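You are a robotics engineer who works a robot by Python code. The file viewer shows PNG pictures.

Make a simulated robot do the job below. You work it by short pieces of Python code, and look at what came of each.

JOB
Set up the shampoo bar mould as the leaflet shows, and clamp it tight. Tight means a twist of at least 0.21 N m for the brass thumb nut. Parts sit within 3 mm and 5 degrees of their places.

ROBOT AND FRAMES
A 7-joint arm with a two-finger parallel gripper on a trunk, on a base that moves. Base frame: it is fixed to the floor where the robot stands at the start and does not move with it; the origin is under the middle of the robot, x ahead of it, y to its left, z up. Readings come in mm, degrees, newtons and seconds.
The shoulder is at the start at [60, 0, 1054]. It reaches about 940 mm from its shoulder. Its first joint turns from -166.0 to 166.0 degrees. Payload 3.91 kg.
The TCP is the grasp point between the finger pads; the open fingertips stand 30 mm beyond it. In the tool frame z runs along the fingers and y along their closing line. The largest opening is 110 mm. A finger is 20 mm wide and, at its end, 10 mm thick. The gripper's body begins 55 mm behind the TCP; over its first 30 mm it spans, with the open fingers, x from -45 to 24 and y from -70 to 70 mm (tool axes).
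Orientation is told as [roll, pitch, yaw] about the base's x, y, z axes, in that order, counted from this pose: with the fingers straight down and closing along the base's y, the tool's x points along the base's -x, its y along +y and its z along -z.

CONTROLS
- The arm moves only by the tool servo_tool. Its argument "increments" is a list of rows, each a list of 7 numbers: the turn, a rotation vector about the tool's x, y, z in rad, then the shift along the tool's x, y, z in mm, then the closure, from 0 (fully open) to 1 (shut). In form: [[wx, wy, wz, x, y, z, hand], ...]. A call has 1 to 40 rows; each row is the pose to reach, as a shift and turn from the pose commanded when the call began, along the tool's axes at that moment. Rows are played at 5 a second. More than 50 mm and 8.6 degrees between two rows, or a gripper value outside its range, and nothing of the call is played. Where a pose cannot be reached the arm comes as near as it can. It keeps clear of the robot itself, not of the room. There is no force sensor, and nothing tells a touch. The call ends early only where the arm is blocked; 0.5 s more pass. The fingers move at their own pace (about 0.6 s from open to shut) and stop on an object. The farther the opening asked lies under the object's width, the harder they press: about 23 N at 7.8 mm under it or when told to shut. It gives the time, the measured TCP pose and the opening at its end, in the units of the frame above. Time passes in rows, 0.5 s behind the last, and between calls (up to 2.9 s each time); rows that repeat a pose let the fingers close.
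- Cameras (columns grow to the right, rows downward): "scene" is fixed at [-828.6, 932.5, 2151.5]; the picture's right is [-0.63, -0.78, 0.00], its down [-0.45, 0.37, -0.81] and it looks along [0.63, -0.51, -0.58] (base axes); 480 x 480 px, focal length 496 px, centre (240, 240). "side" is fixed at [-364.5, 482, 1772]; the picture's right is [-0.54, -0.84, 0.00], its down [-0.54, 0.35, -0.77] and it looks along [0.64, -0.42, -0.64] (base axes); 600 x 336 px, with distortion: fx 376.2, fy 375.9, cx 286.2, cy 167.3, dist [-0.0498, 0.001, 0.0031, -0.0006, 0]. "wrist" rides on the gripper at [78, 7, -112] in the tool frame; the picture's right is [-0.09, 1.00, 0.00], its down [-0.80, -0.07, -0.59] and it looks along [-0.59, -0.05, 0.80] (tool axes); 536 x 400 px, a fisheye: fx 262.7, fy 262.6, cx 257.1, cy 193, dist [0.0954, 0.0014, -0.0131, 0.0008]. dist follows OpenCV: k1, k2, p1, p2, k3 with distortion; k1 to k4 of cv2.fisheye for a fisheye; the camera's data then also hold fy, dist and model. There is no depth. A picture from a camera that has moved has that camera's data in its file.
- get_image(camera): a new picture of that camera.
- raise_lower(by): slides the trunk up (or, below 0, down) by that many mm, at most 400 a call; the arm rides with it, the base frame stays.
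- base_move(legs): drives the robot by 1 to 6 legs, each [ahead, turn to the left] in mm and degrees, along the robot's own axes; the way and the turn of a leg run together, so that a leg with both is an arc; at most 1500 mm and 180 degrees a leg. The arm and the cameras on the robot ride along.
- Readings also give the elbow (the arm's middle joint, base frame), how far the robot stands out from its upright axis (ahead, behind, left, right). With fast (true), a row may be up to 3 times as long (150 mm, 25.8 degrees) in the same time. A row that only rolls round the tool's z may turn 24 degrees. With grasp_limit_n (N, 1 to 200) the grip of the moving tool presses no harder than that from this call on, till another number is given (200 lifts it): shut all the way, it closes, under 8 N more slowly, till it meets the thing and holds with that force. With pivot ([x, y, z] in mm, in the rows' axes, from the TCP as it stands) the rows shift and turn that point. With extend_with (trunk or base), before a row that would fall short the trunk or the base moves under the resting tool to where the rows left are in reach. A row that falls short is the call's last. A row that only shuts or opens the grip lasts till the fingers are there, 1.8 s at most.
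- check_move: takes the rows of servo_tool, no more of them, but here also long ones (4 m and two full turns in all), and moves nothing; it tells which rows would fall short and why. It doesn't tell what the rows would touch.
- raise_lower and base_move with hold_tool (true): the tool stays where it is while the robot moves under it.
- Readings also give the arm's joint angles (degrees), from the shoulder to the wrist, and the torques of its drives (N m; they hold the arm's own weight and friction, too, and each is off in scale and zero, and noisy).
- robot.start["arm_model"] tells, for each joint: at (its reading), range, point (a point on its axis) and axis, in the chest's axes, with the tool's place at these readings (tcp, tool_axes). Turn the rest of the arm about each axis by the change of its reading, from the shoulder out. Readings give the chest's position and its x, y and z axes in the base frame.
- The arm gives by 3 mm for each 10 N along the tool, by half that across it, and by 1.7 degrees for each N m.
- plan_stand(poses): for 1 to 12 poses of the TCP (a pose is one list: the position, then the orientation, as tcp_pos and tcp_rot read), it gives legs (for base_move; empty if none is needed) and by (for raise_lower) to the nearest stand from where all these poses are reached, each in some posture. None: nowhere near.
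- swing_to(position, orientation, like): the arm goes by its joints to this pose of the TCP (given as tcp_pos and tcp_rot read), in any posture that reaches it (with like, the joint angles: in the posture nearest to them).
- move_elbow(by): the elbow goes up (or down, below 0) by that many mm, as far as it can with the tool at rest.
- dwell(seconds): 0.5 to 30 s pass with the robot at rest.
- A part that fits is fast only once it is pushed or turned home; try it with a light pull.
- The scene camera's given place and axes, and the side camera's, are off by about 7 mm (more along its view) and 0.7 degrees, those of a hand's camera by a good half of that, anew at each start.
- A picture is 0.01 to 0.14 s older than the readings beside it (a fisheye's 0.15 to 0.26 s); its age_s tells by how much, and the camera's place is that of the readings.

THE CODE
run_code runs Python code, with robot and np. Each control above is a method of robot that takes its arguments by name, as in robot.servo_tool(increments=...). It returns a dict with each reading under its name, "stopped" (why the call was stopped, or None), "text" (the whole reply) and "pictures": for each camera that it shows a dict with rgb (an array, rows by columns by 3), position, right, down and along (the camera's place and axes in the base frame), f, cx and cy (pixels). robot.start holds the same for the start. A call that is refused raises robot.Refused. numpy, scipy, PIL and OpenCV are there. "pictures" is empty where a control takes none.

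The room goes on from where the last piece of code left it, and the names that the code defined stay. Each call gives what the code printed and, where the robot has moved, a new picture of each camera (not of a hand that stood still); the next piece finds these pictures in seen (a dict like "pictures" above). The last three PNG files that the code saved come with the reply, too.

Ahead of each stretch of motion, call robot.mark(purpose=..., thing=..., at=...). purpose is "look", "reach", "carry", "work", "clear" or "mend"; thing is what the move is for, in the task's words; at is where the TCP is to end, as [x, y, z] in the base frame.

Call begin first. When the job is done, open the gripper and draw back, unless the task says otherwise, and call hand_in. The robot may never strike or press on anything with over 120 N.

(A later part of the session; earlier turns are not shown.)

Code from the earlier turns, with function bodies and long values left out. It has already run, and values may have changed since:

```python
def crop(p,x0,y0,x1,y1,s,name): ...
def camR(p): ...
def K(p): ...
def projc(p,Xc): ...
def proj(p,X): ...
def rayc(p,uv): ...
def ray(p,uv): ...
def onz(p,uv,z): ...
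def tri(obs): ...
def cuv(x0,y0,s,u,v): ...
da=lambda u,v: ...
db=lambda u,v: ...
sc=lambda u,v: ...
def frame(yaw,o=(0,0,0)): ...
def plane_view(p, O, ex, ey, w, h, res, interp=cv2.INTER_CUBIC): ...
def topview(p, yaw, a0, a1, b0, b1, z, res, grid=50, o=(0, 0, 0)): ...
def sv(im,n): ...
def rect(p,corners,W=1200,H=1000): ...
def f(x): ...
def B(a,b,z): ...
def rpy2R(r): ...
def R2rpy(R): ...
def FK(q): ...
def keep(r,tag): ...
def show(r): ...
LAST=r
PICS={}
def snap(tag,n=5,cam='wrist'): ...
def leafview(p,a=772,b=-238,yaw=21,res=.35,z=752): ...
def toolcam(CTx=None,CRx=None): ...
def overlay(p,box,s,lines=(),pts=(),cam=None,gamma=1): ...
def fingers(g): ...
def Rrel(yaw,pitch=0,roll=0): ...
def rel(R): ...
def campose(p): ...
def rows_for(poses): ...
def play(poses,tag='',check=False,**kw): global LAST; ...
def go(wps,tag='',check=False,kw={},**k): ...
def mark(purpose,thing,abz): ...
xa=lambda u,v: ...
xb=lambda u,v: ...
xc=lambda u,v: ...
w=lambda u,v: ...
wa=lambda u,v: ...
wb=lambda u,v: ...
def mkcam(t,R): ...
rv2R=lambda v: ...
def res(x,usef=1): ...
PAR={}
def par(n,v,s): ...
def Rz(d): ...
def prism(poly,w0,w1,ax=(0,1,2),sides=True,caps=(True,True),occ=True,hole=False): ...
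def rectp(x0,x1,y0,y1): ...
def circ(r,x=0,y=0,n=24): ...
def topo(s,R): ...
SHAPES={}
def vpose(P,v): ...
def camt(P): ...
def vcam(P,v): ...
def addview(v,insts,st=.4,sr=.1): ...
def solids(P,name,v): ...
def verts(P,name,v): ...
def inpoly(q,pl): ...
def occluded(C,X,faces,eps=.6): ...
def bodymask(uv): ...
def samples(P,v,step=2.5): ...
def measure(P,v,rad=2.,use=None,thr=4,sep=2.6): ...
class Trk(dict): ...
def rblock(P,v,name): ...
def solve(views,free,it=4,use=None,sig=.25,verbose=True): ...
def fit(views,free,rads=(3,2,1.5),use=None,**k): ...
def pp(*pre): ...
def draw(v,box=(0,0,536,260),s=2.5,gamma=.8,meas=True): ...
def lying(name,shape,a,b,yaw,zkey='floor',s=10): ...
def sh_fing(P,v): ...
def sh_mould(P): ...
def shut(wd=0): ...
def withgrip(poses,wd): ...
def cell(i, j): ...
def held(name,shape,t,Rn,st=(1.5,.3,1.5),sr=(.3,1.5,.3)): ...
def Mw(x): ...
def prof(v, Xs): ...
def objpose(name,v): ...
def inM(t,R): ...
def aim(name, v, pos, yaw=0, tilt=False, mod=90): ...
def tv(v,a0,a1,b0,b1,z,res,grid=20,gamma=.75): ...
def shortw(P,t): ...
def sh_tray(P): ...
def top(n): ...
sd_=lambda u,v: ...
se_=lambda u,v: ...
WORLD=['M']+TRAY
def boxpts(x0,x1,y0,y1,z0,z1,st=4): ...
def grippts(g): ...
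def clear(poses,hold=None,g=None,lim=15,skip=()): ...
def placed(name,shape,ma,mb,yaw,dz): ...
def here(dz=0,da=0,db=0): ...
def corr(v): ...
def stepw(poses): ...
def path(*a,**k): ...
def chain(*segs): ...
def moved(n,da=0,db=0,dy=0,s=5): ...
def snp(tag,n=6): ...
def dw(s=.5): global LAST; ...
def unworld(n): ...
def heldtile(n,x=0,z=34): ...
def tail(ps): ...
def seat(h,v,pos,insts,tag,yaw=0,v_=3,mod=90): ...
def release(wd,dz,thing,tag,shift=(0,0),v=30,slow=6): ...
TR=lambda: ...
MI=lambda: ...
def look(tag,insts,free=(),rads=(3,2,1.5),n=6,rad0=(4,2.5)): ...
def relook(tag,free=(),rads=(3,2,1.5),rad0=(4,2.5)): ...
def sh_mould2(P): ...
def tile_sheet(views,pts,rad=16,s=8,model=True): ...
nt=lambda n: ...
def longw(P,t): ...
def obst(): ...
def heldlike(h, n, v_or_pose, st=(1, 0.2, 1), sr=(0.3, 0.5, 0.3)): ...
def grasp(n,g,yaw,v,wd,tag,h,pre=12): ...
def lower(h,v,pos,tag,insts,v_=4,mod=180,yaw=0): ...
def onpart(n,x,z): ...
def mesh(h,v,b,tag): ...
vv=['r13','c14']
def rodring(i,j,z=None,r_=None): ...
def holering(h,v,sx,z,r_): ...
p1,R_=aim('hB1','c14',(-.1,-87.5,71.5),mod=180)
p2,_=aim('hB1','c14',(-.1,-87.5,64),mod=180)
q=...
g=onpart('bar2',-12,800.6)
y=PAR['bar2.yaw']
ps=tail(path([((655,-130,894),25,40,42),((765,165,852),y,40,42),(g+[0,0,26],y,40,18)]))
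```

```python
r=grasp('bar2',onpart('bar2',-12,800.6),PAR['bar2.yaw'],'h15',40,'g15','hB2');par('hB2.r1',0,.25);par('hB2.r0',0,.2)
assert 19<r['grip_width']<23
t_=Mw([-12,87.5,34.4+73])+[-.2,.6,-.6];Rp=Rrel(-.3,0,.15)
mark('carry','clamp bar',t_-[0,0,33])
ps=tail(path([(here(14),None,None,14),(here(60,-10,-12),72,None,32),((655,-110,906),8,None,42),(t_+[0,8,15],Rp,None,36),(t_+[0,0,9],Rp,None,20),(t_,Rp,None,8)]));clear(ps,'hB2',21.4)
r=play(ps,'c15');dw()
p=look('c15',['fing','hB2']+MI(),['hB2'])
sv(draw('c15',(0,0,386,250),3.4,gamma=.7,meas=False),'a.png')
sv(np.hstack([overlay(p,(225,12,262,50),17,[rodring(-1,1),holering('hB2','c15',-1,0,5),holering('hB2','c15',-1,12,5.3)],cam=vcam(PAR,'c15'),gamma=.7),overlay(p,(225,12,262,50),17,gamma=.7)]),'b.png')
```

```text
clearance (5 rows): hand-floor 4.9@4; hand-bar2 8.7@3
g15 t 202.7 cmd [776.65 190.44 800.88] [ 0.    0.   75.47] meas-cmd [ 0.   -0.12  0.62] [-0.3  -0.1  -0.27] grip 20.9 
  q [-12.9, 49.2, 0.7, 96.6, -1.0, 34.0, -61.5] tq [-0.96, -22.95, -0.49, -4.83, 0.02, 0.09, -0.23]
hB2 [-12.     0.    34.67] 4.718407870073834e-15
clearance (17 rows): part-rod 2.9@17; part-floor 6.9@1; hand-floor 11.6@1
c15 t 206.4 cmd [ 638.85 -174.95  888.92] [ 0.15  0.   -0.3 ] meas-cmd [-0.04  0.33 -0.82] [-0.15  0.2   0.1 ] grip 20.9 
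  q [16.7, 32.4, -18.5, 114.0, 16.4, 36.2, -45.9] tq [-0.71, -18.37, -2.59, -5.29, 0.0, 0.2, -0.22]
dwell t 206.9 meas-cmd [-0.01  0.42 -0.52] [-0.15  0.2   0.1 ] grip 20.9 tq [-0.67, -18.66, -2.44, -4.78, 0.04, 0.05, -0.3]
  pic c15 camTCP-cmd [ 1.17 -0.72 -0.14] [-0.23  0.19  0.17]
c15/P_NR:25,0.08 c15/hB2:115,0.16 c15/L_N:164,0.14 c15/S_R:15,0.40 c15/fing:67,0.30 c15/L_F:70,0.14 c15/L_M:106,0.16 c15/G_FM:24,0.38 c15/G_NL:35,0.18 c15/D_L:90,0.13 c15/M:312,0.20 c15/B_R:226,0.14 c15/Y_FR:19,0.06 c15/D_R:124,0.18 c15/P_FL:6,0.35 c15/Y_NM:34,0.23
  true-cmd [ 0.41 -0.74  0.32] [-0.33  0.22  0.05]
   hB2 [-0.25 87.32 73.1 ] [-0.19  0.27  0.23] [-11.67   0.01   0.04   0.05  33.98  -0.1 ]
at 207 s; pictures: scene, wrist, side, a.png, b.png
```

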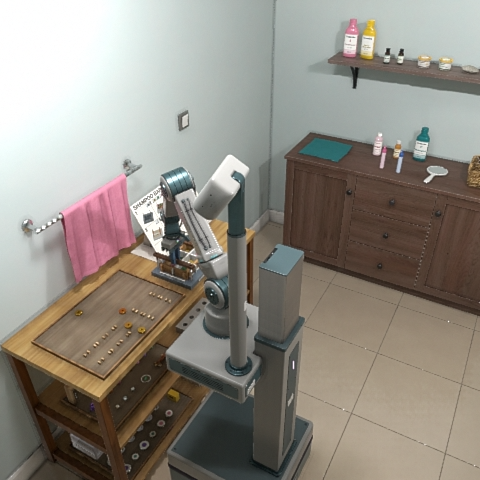

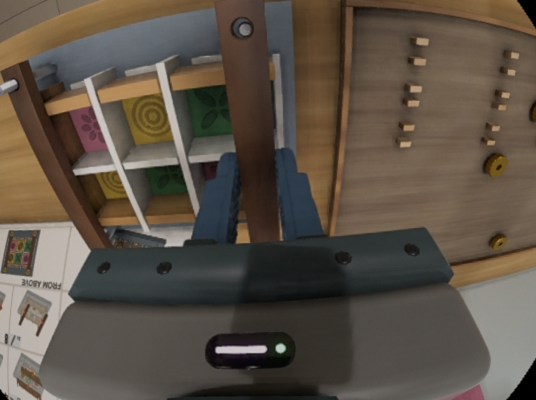

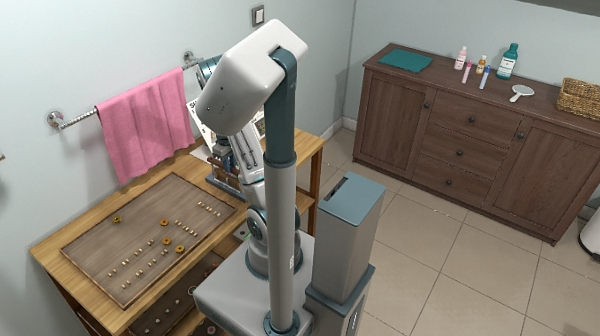

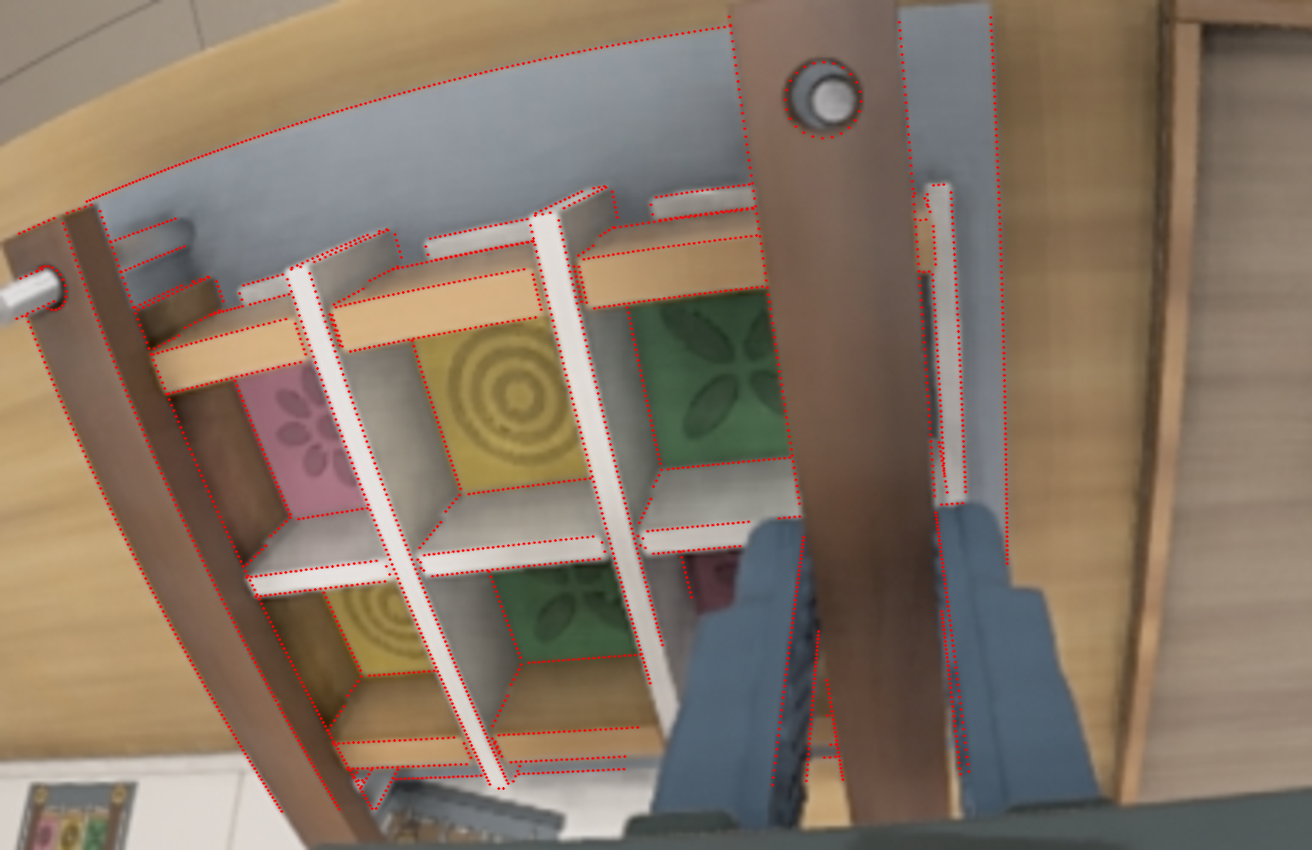

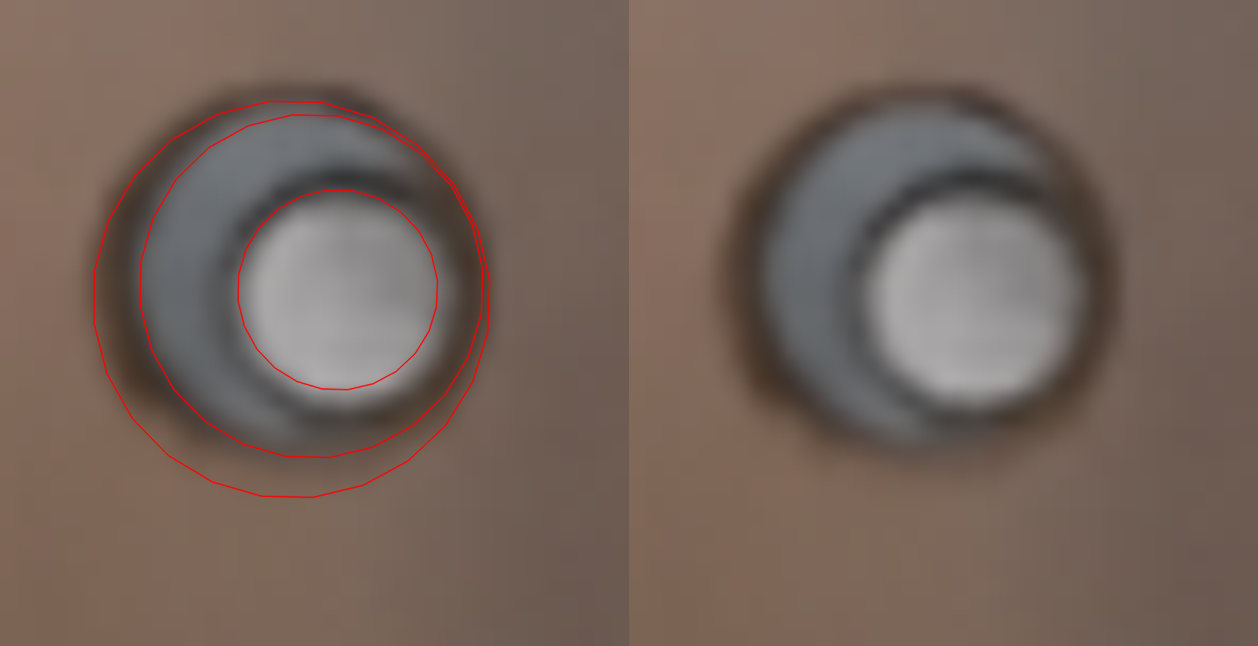

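```python
p1,R_=aim('hB2','c15',(.35,87.8,71.8),mod=180);p2,_=aim('hB2','c15',(.35,87.8,64),mod=180)
r=play(tail(path([(p1,R_,None,2),(p2,R_,None,4)])),'c15b')
p=look('c15b',['fing','hB2']+MI(),['hB2'])
q=inM(*objpose('hB2','c15b'))[0]
if q[2]<66.5:
    q=lower('hB2','c15b',(.25,87.7,39.8),'c15c',['fing','hB2']+MI(),v_=7)
sv(overlay(PICS[list(PICS)[-1]],(0,0,386,250),3.4,gamma=.7),'a.png')
```

```text
c15b t 207.9 cmd [ 639.45 -174.43  879.83] [ 0.15  0.   -0.53] meas-cmd [-0.67 -1.04  0.07] [0.05 0.   0.03] grip 20.9 
  q [17.3, 33.3, -17.8, 114.2, 17.2, 34.9, -46.3] tq [-0.54, -18.31, -2.0, -5.12, 0.04, 0.08, -0.27]
  pic c15b camTCP-cmd [ 0.22 -1.92  0.11] [-0.1  -0.01 -0.02]
c15b/P_NR:26,0.09 c15b/hB2:96,0.17 c15b/L_N:173,0.15 c15b/S_R:15,0.37 c15b/fing:67,0.25 c15b/L_F:48,0.16 c15b/L_M:112,0.20 c15b/G_FM:24,0.32 c15b/G_NL:36,0.20 c15b/D_L:101,0.14 c15b/M:273,0.20 c15b/B_R:213,0.13 c15b/Y_FR:19,0.05 c15b/D_R:122,0.19 c15b/P_FL:4,0.66 c15b/Y_NM:33,0.14
  true-cmd [ 0.01 -0.29  1.44] [-0.17 -0.03 -0.07]
   hB2 [-0.59 88.29 65.11] [-0.02  0.01 -0.15] [-10.98   0.01   0.01   0.04  34.04  -0.07]
c15c t 209.4 cmd [ 640.28 -175.05  854.52] [ 0.15  0.   -0.38] meas-cmd [-0.33  0.08  3.28] [-0.05 -0.   -0.12] grip 20.9 
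  q [18.4, 36.1, -16.4, 114.3, 18.3, 32.0, -47.2] tq [-0.49, -16.79, -2.55, -3.26, 0.01, -0.15, -0.23]
  pic c15c camTCP-cmd [-0.43 -1.04  2.06] [-0.18  0.12 -0.06]
c15c/P_NR:25,0.14 c15c/hB2:111,0.17 c15c/L_N:202,0.16 c15c/S_R:17,0.37 c15c/fing:67,0.32 c15c/L_F:10,0.48 c15c/L_M:117,0.18 c15c/G_FM:25,0.19 c15c/G_NL:36,0.20 c15c/D_L:114,0.13 c15c/M:306,0.22 c15c/B_R:159,0.07 c15c/Y_FR:18,0.09 c15c/D_R:121,0.17 c15c/P_FL:2,0.56 c15c/Y_NM:35,0.10
  true-cmd [-0.08 -0.49  2.57] [-0.13 -0.   -0.15]
   hB2 [ 0.22 87.47 41.05] [ 0.02 -0.01 -0.1 ] [-11.06  -0.    -0.03  -0.01  33.91  -0.05]
at 209 s; pictures: scene, wrist, side, a.png
```

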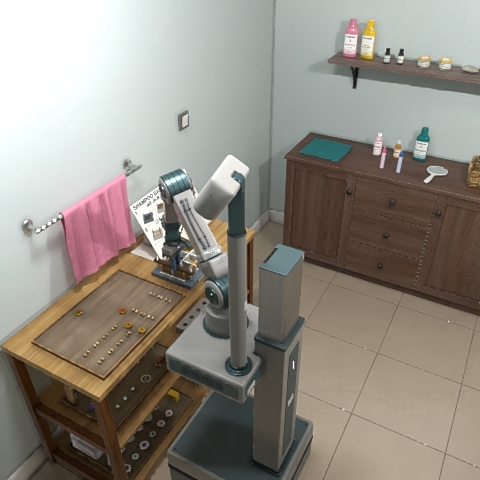

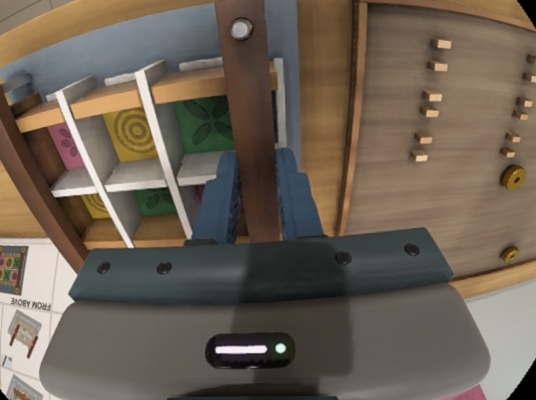

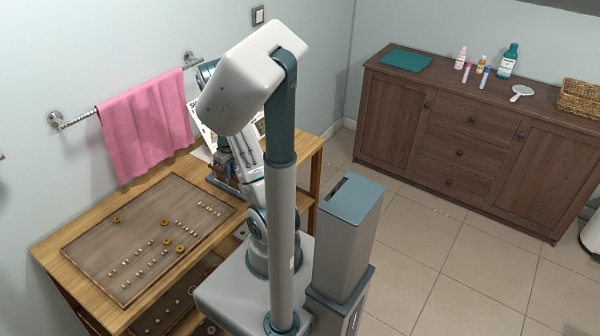

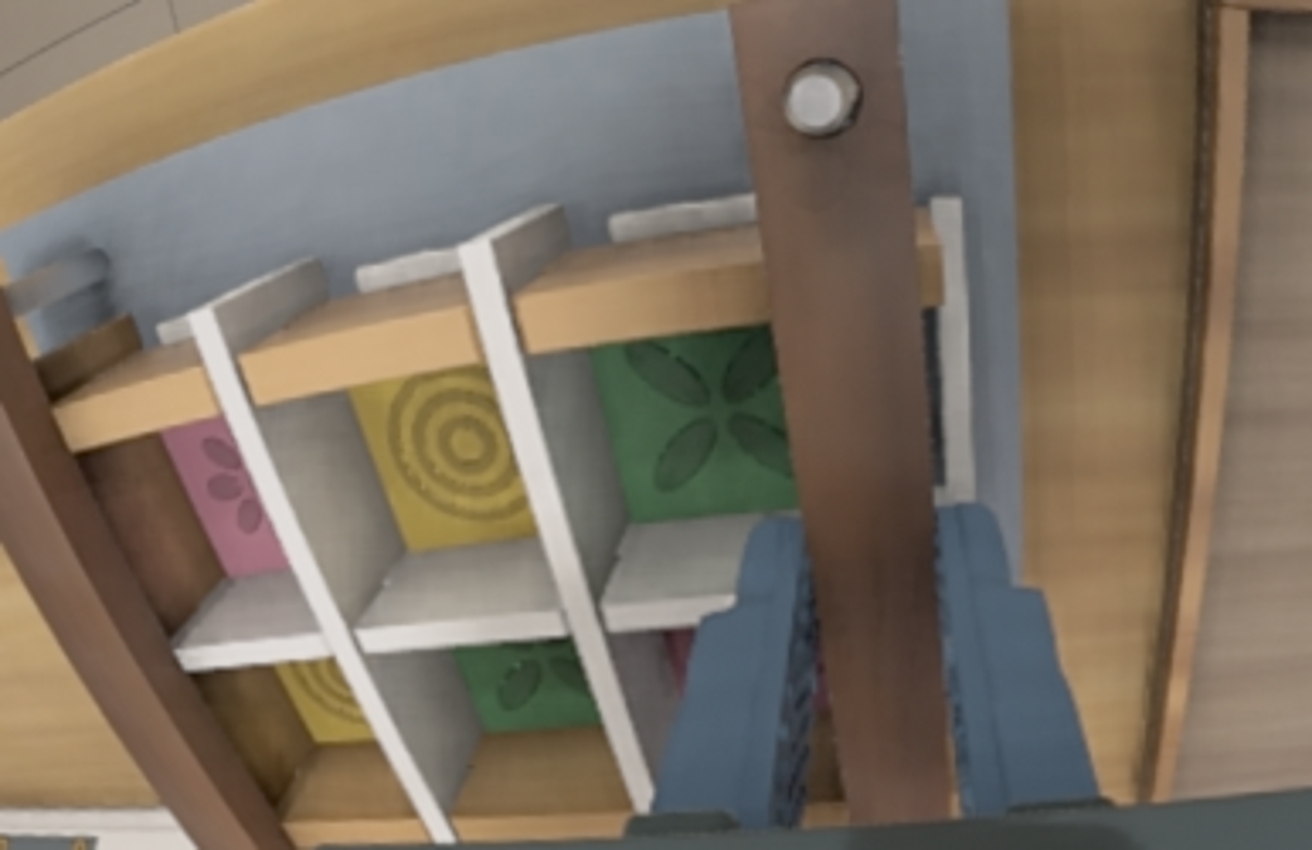

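```python
placed('B_L','bar',.2,87.5,0,40);par('B_L.z',40,.8)
r=release(36,46,'clamp bar','r15',slow=12);dw();p=look('r15',['fing']+MI(),['B_L'],rads=(1.5,1.5))
g=np.array([PAR['nut1.a'],PAR['nut1.b'],801.6])
mark('reach','thumb nut',g)
ps=tail(path([((655,-100,896),10,40,40),((702,95,850),45,44,36),(g+[0,0,24],45,44,16)]));clear(ps)
r=play(ps,'h16');dw()
p=look('h16',['fing']+TR(),['nut1'])
sv(overlay(PICS['r15'],(0,0,386,250),3.4,gamma=.7),'a.png');sv(draw('h16',(100,0,450,250),3.6,gamma=.7,meas=False),'b.png')
print(robot.check_move(increments=[[0,0,np.radians(23.9)*(i+1),0,0,0.08*(i+1),.6] for i in range(5)])['text'])
```

```text
r15 t 211.2 cmd [ 640.28 -175.05  900.52] [ 0.15  0.   -0.38] meas-cmd [-0.24  0.04  1.18] [-0.15 -0.2  -0.12] grip 36.0 
  q [16.6, 31.0, -18.5, 113.7, 15.6, 37.5, -44.9] tq [-0.76, -18.07, -2.24, -5.21, -0.09, 0.19, -0.19]
dwell t 211.7 meas-cmd [-0.24  0.04  1.28] [-0.15 -0.2  -0.12] grip 36.0 tq [-0.9, -17.49, -2.28, -5.15, 0.05, 0.13, -0.21]
  pic r15 camTCP-cmd [ 0.5  -1.29  0.13] [-0.18 -0.01 -0.12]
r15/P_NR:26,0.12 r15/S_R:16,0.47 r15/L_N:165,0.15 r15/fing:119,0.30 r15/L_F:80,0.15 r15/L_M:119,0.21 r15/G_FM:20,0.13 r15/G_NL:36,0.10 r15/D_L:78,0.13 r15/B_L:182,0.24 r15/M:385,0.21 r15/B_R:236,0.13 r15/Y_FR:20,0.07 r15/D_R:121,0.16 r15/P_FL:11,0.28 r15/Y_NM:33,0.22
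  true-cmd [ 0.21 -0.48  0.2 ] [-0.27 -0.02 -0.17]
   B_L [ 0.23 87.43 40.13] [ 0.    0.   -0.04] [ 651.27 -175.69   -0.41   40.13]
clearance (12 rows): 
h16 t 214.3 cmd [707.26 108.76 825.6 ] [ 0.  0. 45.] meas-cmd [-0.62  1.45  0.3 ] [-0.2 -0.1  0. ] grip 44.0 
  q [-9.9, 38.9, -5.5, 114.3, 7.5, 27.1, -46.5] tq [-0.43, -19.62, -1.89, -4.04, 0.08, -0.02, -0.26]
dwell t 214.8 meas-cmd [-0.77  1.08  0.5 ] [-0.2 -0.1  0. ] grip 44.0 tq [-0.49, -19.77, -1.01, -4.06, 0.06, 0.19, -0.23]
  pic h16 camTCP-cmd [ 0.65 -2.04  1.33] [-0.15  0.09  0.17]
h16/nut1:64,0.26 h16/T:255,0.08 h16/fing:118,0.22 h16/nut4:66,0.34 h16/nut3:65,0.28
  true-cmd [ 0.47 -0.91  0.12] [-0.19  0.02  0.09]
   nut1 [ 54.57 372.04 -16.19] [0.   0.   0.38] [707.5  108.55   0.  ]
every row is in reach
at 215 s; pictures: scene, wrist, side, a.png, b.png
```

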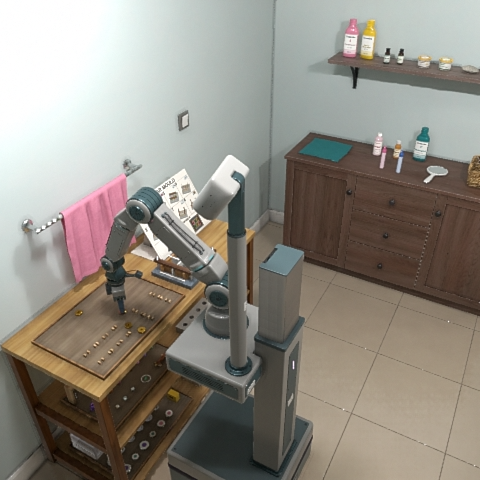

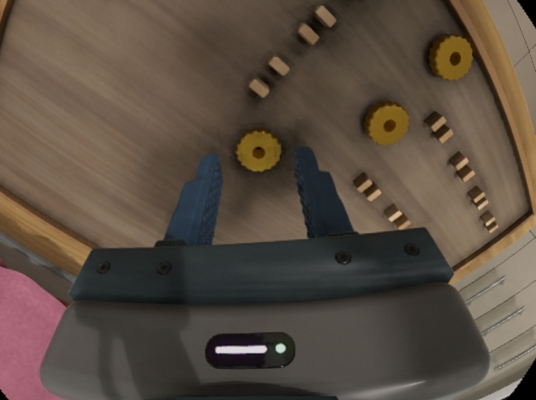

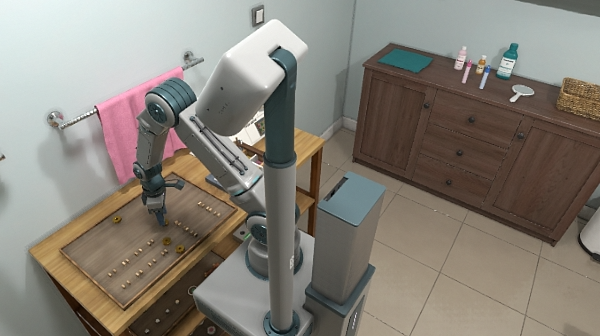

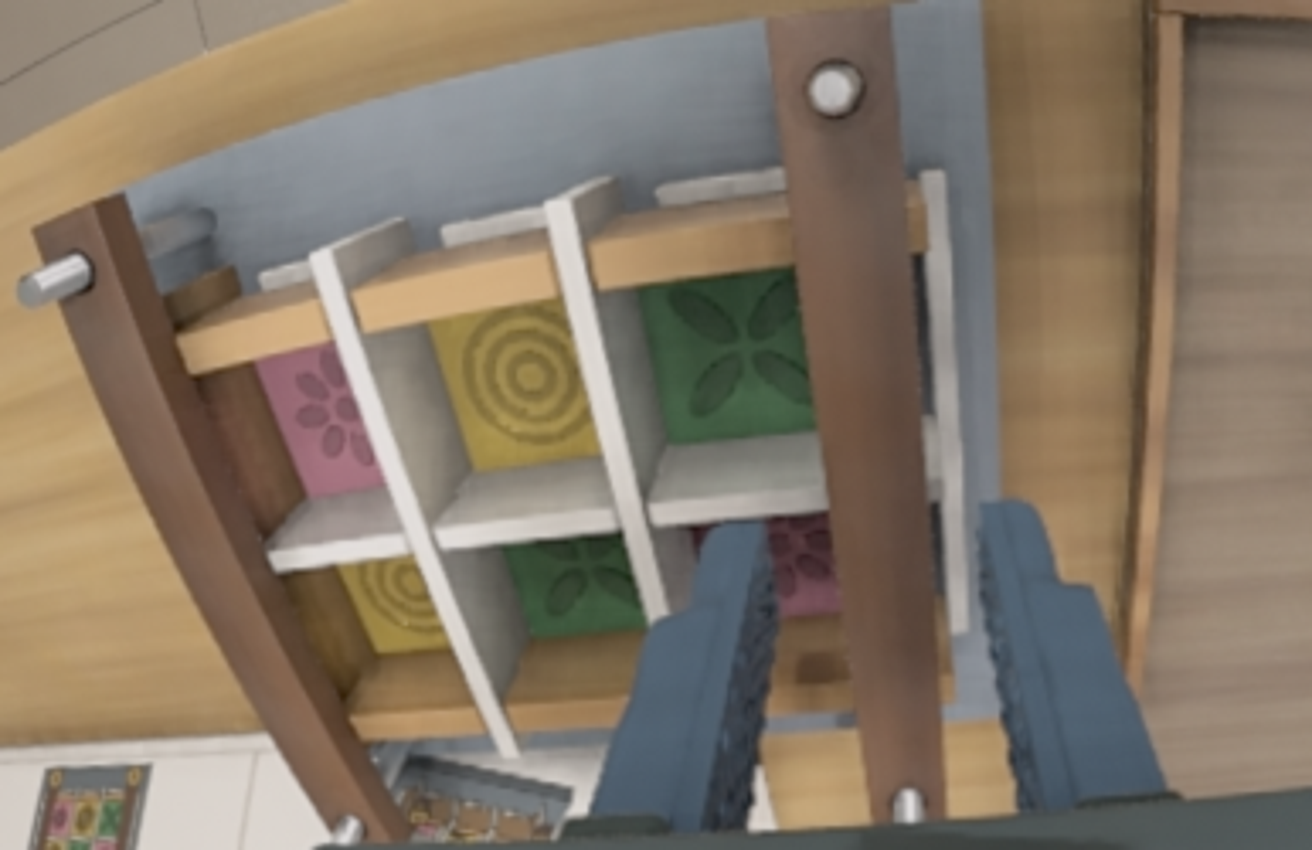

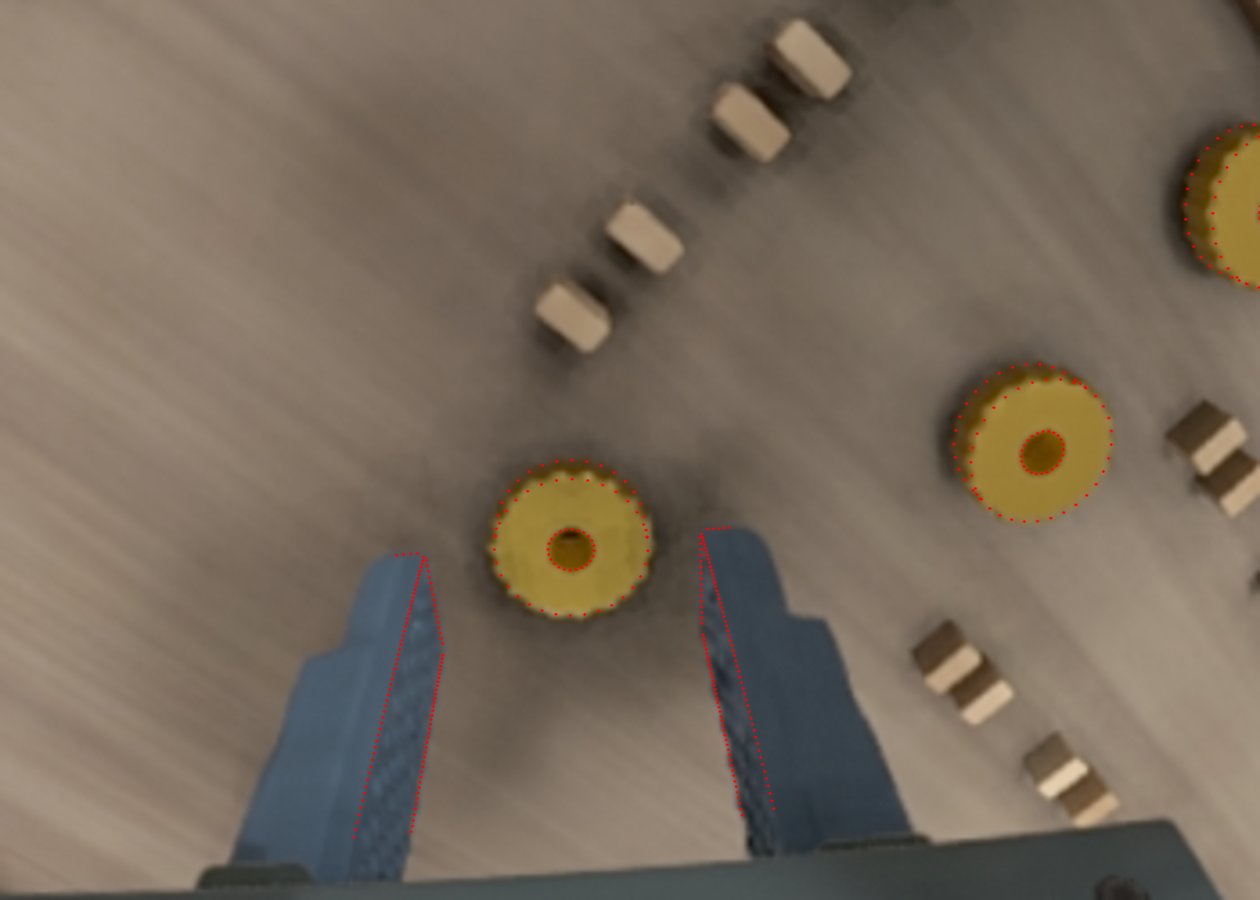

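```python
import inspect
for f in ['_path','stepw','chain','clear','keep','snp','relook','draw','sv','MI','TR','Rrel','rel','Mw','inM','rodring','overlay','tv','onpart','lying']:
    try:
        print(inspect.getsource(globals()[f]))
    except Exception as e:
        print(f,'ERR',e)
print(WORLD)
print(LAST['text'])
from PIL import Image
Image.fromarray(np.clip(PICS['h16']['rgb'],0,255).astype(np.uint8)).resize((1072,800),Image.LANCZOS).save('cur.png')
```

```text
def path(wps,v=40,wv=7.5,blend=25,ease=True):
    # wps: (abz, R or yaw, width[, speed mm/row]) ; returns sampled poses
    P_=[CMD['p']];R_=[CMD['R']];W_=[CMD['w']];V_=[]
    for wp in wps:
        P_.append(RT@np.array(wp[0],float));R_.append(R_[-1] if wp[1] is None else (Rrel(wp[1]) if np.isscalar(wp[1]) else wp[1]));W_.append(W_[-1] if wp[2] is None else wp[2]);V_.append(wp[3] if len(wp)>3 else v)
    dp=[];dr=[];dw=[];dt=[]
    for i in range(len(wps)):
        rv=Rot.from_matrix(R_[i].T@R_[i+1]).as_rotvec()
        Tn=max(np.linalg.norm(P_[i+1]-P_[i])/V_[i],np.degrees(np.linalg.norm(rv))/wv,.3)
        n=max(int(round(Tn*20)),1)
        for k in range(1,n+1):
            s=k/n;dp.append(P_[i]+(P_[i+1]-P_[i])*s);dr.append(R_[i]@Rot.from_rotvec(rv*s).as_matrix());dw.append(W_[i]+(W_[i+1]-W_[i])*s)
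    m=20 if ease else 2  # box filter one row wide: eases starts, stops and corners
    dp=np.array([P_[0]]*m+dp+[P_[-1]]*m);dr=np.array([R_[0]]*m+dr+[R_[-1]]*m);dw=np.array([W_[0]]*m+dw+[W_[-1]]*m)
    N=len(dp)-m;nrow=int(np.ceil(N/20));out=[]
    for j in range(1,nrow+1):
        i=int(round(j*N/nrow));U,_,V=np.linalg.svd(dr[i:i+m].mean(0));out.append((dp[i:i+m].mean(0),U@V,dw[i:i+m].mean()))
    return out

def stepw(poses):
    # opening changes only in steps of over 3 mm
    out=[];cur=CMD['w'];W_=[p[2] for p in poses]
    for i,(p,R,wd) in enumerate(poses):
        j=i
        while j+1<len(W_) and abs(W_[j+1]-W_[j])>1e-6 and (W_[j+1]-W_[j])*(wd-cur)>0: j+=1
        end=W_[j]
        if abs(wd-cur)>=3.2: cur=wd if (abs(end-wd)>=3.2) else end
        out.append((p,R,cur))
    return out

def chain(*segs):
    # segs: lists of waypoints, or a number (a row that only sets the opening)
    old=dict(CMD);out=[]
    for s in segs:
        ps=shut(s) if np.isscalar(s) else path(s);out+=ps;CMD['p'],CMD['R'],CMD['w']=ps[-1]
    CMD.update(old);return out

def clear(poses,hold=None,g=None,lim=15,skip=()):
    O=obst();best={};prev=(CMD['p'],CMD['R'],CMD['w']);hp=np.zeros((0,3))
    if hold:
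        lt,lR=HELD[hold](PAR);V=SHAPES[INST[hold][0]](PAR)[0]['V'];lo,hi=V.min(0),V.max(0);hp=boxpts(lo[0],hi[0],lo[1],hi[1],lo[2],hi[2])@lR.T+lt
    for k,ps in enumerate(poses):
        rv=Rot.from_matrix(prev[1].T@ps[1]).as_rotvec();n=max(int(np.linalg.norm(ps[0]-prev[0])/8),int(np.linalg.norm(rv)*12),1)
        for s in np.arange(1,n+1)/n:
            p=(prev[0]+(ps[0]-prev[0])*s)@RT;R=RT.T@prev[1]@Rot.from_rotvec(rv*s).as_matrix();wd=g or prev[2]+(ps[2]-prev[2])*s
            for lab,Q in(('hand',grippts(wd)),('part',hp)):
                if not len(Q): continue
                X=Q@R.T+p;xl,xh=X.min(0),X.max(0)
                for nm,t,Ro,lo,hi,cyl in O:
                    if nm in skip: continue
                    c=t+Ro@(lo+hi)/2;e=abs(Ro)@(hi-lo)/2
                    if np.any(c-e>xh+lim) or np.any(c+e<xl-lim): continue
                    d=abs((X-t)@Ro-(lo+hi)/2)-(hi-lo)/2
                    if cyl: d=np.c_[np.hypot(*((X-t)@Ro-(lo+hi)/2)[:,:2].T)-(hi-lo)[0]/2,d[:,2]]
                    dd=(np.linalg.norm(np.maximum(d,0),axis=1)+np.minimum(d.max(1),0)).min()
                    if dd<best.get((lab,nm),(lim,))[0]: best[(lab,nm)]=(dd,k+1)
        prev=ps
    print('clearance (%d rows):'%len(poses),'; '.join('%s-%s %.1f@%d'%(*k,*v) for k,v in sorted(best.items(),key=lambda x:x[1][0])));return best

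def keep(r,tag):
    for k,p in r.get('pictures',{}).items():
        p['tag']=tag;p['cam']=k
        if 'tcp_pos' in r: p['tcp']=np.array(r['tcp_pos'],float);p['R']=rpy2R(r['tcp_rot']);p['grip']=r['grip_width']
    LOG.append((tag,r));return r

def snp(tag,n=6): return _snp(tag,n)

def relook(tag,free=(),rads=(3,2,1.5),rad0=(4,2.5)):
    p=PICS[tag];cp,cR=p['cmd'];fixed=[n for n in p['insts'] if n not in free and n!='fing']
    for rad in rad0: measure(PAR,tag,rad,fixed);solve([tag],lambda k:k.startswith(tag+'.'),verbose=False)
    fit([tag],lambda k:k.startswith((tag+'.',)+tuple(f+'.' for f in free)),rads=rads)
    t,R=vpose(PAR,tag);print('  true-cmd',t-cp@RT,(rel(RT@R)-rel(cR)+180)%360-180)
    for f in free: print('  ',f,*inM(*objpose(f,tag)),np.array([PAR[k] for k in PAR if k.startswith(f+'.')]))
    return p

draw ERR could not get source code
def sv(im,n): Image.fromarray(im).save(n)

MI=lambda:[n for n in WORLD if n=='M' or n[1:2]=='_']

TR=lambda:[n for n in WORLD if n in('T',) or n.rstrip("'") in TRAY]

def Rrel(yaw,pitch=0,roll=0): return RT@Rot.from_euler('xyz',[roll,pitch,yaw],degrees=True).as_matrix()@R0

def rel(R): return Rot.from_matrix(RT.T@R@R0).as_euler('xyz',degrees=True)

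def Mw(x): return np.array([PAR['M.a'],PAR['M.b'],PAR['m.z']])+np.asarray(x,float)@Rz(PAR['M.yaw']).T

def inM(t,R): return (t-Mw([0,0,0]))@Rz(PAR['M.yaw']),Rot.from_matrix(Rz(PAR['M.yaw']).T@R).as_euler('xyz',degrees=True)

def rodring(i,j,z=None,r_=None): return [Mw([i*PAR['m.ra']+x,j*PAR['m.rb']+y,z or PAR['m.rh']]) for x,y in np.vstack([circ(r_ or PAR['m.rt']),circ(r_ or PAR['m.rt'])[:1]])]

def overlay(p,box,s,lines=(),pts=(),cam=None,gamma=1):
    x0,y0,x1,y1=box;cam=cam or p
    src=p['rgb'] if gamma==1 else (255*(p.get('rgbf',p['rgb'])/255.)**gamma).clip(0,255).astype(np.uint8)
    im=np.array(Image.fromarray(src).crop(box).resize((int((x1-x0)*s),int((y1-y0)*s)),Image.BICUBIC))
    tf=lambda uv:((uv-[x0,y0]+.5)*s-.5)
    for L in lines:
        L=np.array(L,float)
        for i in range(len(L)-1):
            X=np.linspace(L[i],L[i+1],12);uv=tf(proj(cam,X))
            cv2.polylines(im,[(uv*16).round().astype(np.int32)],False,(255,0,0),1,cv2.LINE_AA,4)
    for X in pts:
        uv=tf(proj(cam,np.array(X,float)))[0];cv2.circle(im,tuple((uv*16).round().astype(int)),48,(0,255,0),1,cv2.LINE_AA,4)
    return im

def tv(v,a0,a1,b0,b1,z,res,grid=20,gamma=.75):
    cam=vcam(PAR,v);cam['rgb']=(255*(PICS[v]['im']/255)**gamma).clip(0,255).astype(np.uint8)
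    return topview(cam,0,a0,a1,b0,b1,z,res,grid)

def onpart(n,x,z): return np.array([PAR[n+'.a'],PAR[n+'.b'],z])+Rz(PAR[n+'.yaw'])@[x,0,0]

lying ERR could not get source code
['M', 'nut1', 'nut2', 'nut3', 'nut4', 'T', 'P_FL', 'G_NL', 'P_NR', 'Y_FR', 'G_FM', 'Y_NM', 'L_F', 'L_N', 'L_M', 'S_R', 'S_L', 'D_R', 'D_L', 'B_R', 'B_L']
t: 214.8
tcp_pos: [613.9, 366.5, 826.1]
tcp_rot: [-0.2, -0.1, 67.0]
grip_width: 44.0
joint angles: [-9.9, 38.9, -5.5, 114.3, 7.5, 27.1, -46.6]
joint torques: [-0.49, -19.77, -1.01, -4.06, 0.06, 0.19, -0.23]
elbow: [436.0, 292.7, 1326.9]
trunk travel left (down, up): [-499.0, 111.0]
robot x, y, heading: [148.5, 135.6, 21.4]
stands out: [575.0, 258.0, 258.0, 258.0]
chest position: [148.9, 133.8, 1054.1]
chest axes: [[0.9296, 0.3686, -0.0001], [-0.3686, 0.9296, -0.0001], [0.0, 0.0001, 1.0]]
at 215 s; pictures: cur.png
```

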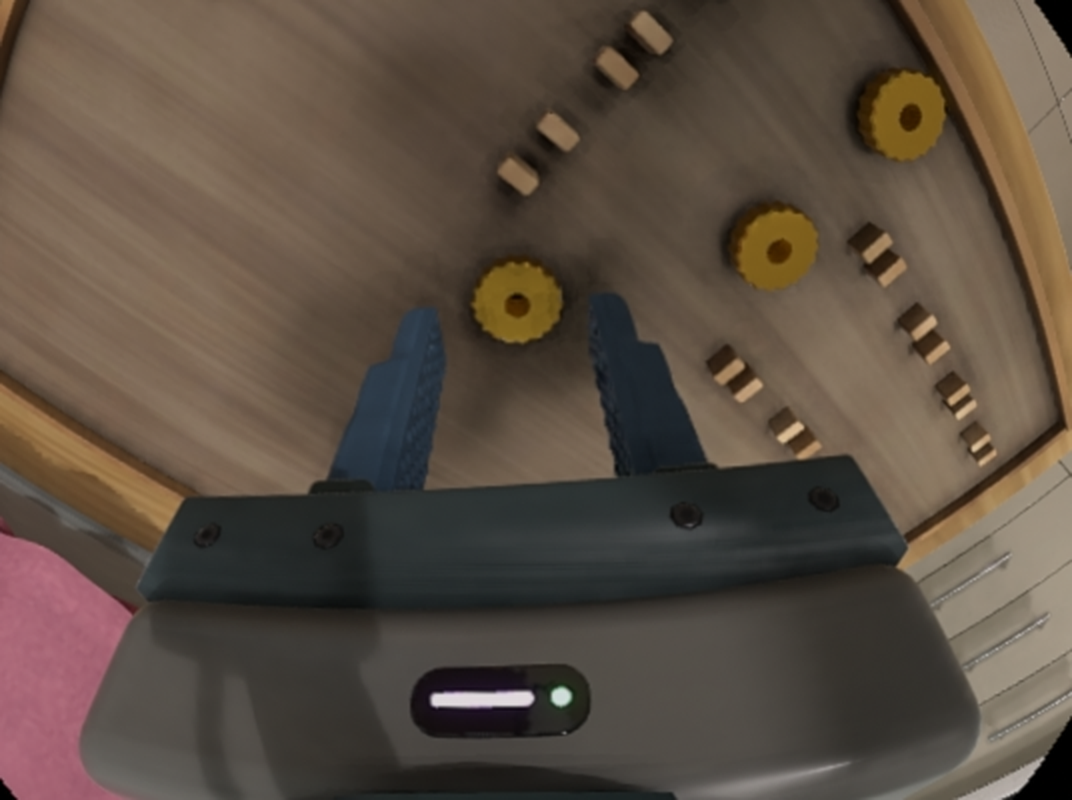

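```python
r=grasp('nut1',(PAR['nut1.a'],PAR['nut1.b'],801.6),45,'h16',44,'g16','hN1')
print(r['text'])
p=look('g16',['fing','hN1']+TR(),['hN1'])
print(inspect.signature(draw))
sv(draw('g16',(190,110,330,250),6,.75),'cur.png')
```

```text
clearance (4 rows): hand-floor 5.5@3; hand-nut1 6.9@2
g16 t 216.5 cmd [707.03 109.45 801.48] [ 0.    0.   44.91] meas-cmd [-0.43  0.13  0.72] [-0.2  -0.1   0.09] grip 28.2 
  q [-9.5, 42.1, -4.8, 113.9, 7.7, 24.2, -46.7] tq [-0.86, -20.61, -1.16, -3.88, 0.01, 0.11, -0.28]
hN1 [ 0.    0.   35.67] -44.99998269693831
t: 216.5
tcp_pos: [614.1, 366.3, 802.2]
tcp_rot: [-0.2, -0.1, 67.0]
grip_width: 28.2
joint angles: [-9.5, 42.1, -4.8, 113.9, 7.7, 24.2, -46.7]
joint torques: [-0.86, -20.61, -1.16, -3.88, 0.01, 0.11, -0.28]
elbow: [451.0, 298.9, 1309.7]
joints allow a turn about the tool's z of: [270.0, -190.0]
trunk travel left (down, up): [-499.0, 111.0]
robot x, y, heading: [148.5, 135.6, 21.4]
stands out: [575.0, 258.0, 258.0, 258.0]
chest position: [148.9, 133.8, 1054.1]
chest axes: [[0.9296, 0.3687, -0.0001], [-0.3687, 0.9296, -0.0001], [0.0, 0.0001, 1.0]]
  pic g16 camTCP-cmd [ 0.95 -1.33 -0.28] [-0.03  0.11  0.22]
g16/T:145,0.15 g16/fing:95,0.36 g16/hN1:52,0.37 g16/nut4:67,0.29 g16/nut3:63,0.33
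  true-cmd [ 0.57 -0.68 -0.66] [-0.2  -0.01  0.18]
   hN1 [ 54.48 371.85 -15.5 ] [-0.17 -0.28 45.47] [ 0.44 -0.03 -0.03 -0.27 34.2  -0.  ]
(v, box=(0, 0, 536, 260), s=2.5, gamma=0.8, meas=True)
at 217 s; pictures: scene, wrist, side, cur.png
```

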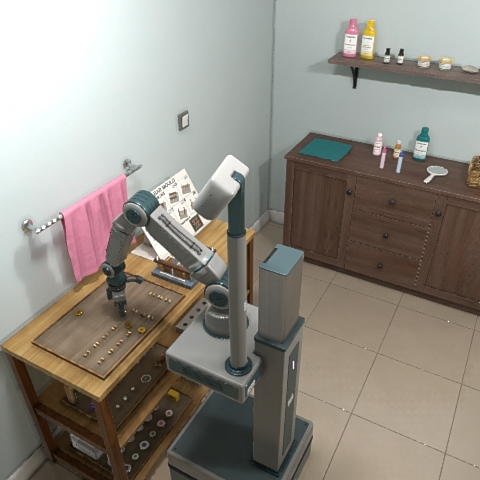

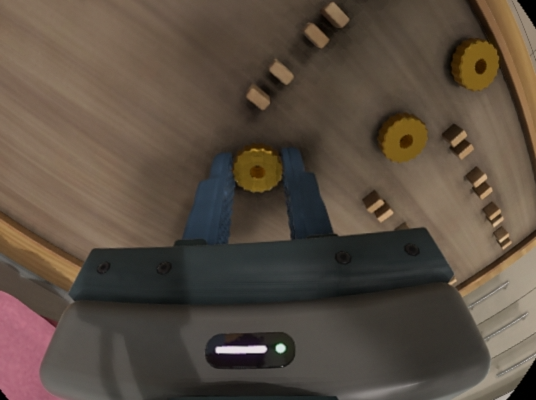

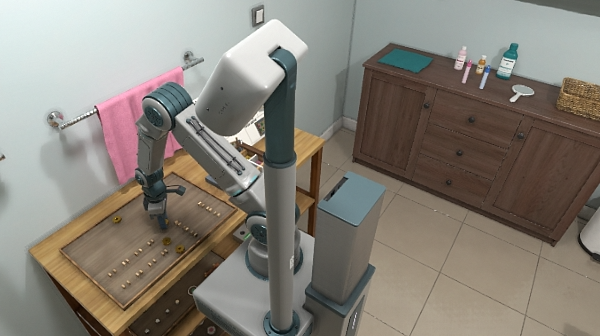

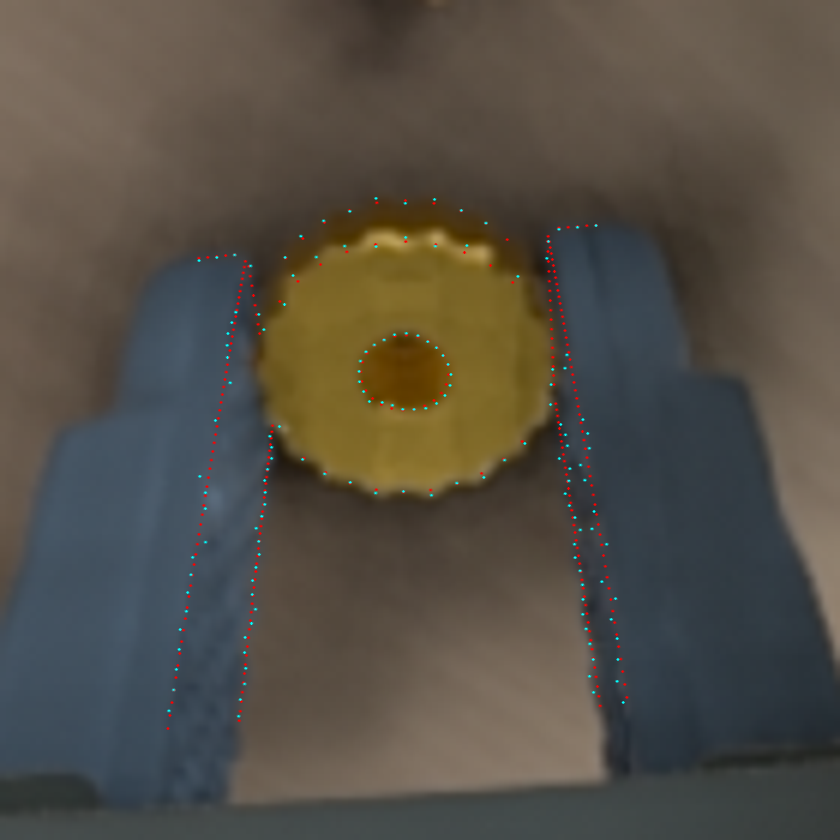

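```python
print({k:round(float(v),2) for k,v in PAR.items() if k.startswith(('m.','M.','n.','nut','hN1','B_','c.','cam'))})
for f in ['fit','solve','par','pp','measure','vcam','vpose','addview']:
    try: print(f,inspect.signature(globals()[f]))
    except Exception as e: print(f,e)
for s in SHAPES['nut'](PAR): print({k:(v if not hasattr(v,'shape') else (v.shape,v.min(0),v.max(0))) for k,v in s.items() if k in('V',)}, s.keys())
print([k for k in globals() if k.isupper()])
print(LAST['text'])
```

```text
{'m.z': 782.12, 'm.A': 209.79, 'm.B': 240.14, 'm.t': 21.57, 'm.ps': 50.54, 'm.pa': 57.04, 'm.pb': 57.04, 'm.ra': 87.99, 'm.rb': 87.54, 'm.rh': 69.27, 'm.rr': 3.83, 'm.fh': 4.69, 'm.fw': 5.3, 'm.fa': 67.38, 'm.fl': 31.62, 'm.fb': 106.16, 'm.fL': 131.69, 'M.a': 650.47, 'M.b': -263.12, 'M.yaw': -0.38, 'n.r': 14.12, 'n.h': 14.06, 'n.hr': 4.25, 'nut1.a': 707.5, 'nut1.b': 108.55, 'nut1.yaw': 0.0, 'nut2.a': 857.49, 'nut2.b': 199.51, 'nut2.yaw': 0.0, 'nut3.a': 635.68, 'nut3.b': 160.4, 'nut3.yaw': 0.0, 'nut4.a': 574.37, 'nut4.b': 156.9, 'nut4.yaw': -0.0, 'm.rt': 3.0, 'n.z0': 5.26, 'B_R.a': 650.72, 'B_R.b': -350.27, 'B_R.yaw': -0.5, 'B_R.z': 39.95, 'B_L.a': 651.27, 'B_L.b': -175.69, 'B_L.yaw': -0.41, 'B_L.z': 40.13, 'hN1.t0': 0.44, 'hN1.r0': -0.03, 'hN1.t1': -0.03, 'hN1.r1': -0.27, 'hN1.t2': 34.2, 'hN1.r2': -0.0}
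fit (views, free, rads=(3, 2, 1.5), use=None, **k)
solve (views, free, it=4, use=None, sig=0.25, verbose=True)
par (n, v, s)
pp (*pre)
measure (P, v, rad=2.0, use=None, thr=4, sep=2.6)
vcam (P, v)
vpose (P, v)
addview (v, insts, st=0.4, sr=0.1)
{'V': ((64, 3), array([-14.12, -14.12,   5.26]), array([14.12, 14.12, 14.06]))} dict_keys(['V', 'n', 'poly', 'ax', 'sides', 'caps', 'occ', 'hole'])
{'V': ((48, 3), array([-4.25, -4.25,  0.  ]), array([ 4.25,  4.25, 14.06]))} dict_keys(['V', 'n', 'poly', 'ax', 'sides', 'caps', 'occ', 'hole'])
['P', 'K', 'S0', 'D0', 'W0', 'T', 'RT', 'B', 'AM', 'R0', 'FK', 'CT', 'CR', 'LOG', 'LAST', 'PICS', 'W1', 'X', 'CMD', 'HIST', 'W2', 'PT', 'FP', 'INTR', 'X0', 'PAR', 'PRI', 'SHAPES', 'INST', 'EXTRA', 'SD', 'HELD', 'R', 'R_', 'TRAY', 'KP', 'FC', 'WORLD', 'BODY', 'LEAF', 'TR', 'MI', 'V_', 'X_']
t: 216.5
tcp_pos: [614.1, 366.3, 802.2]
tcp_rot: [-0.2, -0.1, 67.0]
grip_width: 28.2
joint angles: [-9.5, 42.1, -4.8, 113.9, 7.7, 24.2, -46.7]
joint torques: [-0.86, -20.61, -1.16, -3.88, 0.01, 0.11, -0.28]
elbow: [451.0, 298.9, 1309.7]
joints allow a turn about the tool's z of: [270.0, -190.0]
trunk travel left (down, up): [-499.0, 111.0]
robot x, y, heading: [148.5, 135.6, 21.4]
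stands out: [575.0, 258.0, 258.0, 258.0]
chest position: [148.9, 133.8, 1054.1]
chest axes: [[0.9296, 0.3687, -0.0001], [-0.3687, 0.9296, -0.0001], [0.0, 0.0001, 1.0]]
at 217 s; pictures: none, as the robot has not moved
```

```python
ST={'NL':(-1,1),'FL':(1,1),'NR':(-1,-1),'FR':(1,-1)}
def stud(n,z=0): i,j=ST[n];return Mw([i*PAR['m.ra'],j*PAR['m.rb'],z])
s=stud('NL',69.3);print(s)
tg=s+[0,0,35+9]
ps=tail(path([(here(30),50,None,25),((660,15,900),75,None,42),(tg+[8,18,10],112,None,42),(tg,116,None,20)]))
clear(ps,'hN1',g=28.2,lim=25)
print(robot.check_move(increments=rows_for(ps))['text'])
```

```text
[ 563.06 -175.    851.42]
clearance (13 rows): part-rod 15.1@13; hand-rod 17.4@12; hand-floor 17.4@1; part-floor 18.4@1
every row is in reach
at 217 s; pictures: scene, wrist, side
```

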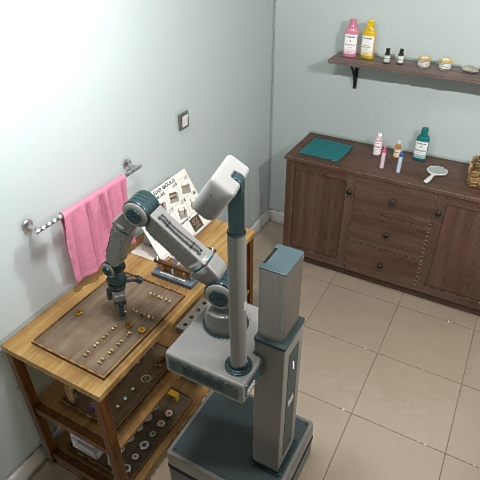

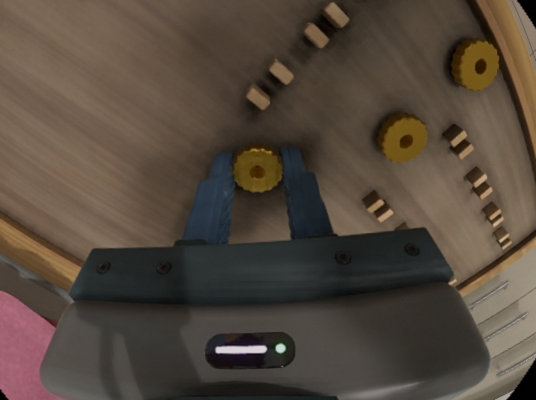

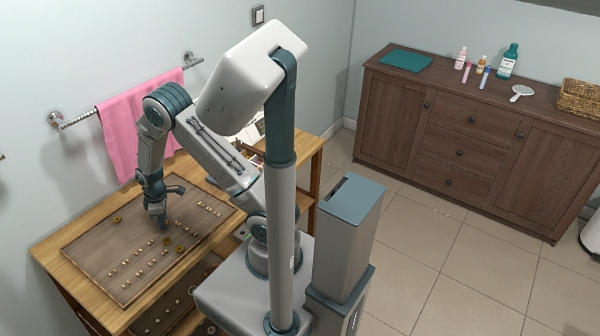

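```python
mark('carry','thumb nut',s+[0,0,35])
r=play(ps,'c16');print(r['text'])
p=look('c16',['fing','hN1']+MI(),['hN1'])
sv(draw('c16'),'cur.png');sv(draw('c16',(190,90,330,230),6,.75),'cur2.png')
```

```text
c16 t 219.4 cmd [ 563.06 -175.    895.42] [  0.   0. 116.] meas-cmd [-0.36 -0.57  0.68] [ 0.   0.2 -0.1] grip 28.2 
  q [45.9, 24.4, 9.9, 126.1, -8.5, 29.8, -145.7] tq [-0.35, -16.37, 0.12, -4.67, 0.09, 0.17, -0.32]
t: 219.4
tcp_pos: [587.5, 48.0, 896.1]
tcp_rot: [0.0, 0.2, 137.9]
grip_width: 28.2
joint angles: [45.9, 24.4, 9.9, 126.1, -8.5, 29.8, -145.7]
joint torques: [-0.35, -16.37, 0.12, -4.67, 0.09, 0.17, -0.32]
elbow: [382.7, 80.3, 1383.8]
joints allow a turn about the tool's z of: [360.0, -80.0]
trunk travel left (down, up): [-499.0, 111.0]
robot x, y, heading: [148.5, 135.6, 21.4]
stands out: [436.0, 258.0, 258.0, 339.0]
chest position: [149.7, 133.9, 1054.1]
chest axes: [[0.9296, 0.3687, -0.0002], [-0.3687, 0.9296, 0.0], [0.0002, 0.0001, 1.0]]
  pic c16 camTCP-cmd [ 3.1  -0.5  -0.33] [ 0.06  0.4  -0.02]
c16/L_N:76,0.14 c16/S_L:10,0.23 c16/fing:101,0.38 c16/L_F:51,0.12 c16/L_M:54,0.11 c16/G_FM:3,0.29 c16/G_NL:46,0.18 c16/hN1:52,0.33 c16/D_L:139,0.12 c16/B_L:308,0.25 c16/M:165,0.15 c16/P_FL:37,0.20 c16/Y_NM:15,0.21
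  true-cmd [ 0.49 -0.56  0.87] [ 0.05  0.31 -0.07]
   hN1 [-87.26  86.62  79.36] [  0.11   0.45 116.31] [ 0.23 -0.06 -0.08  0.14 34.81  0.  ]
at 219 s; pictures: scene, wrist, side, cur.png, cur2.png
```

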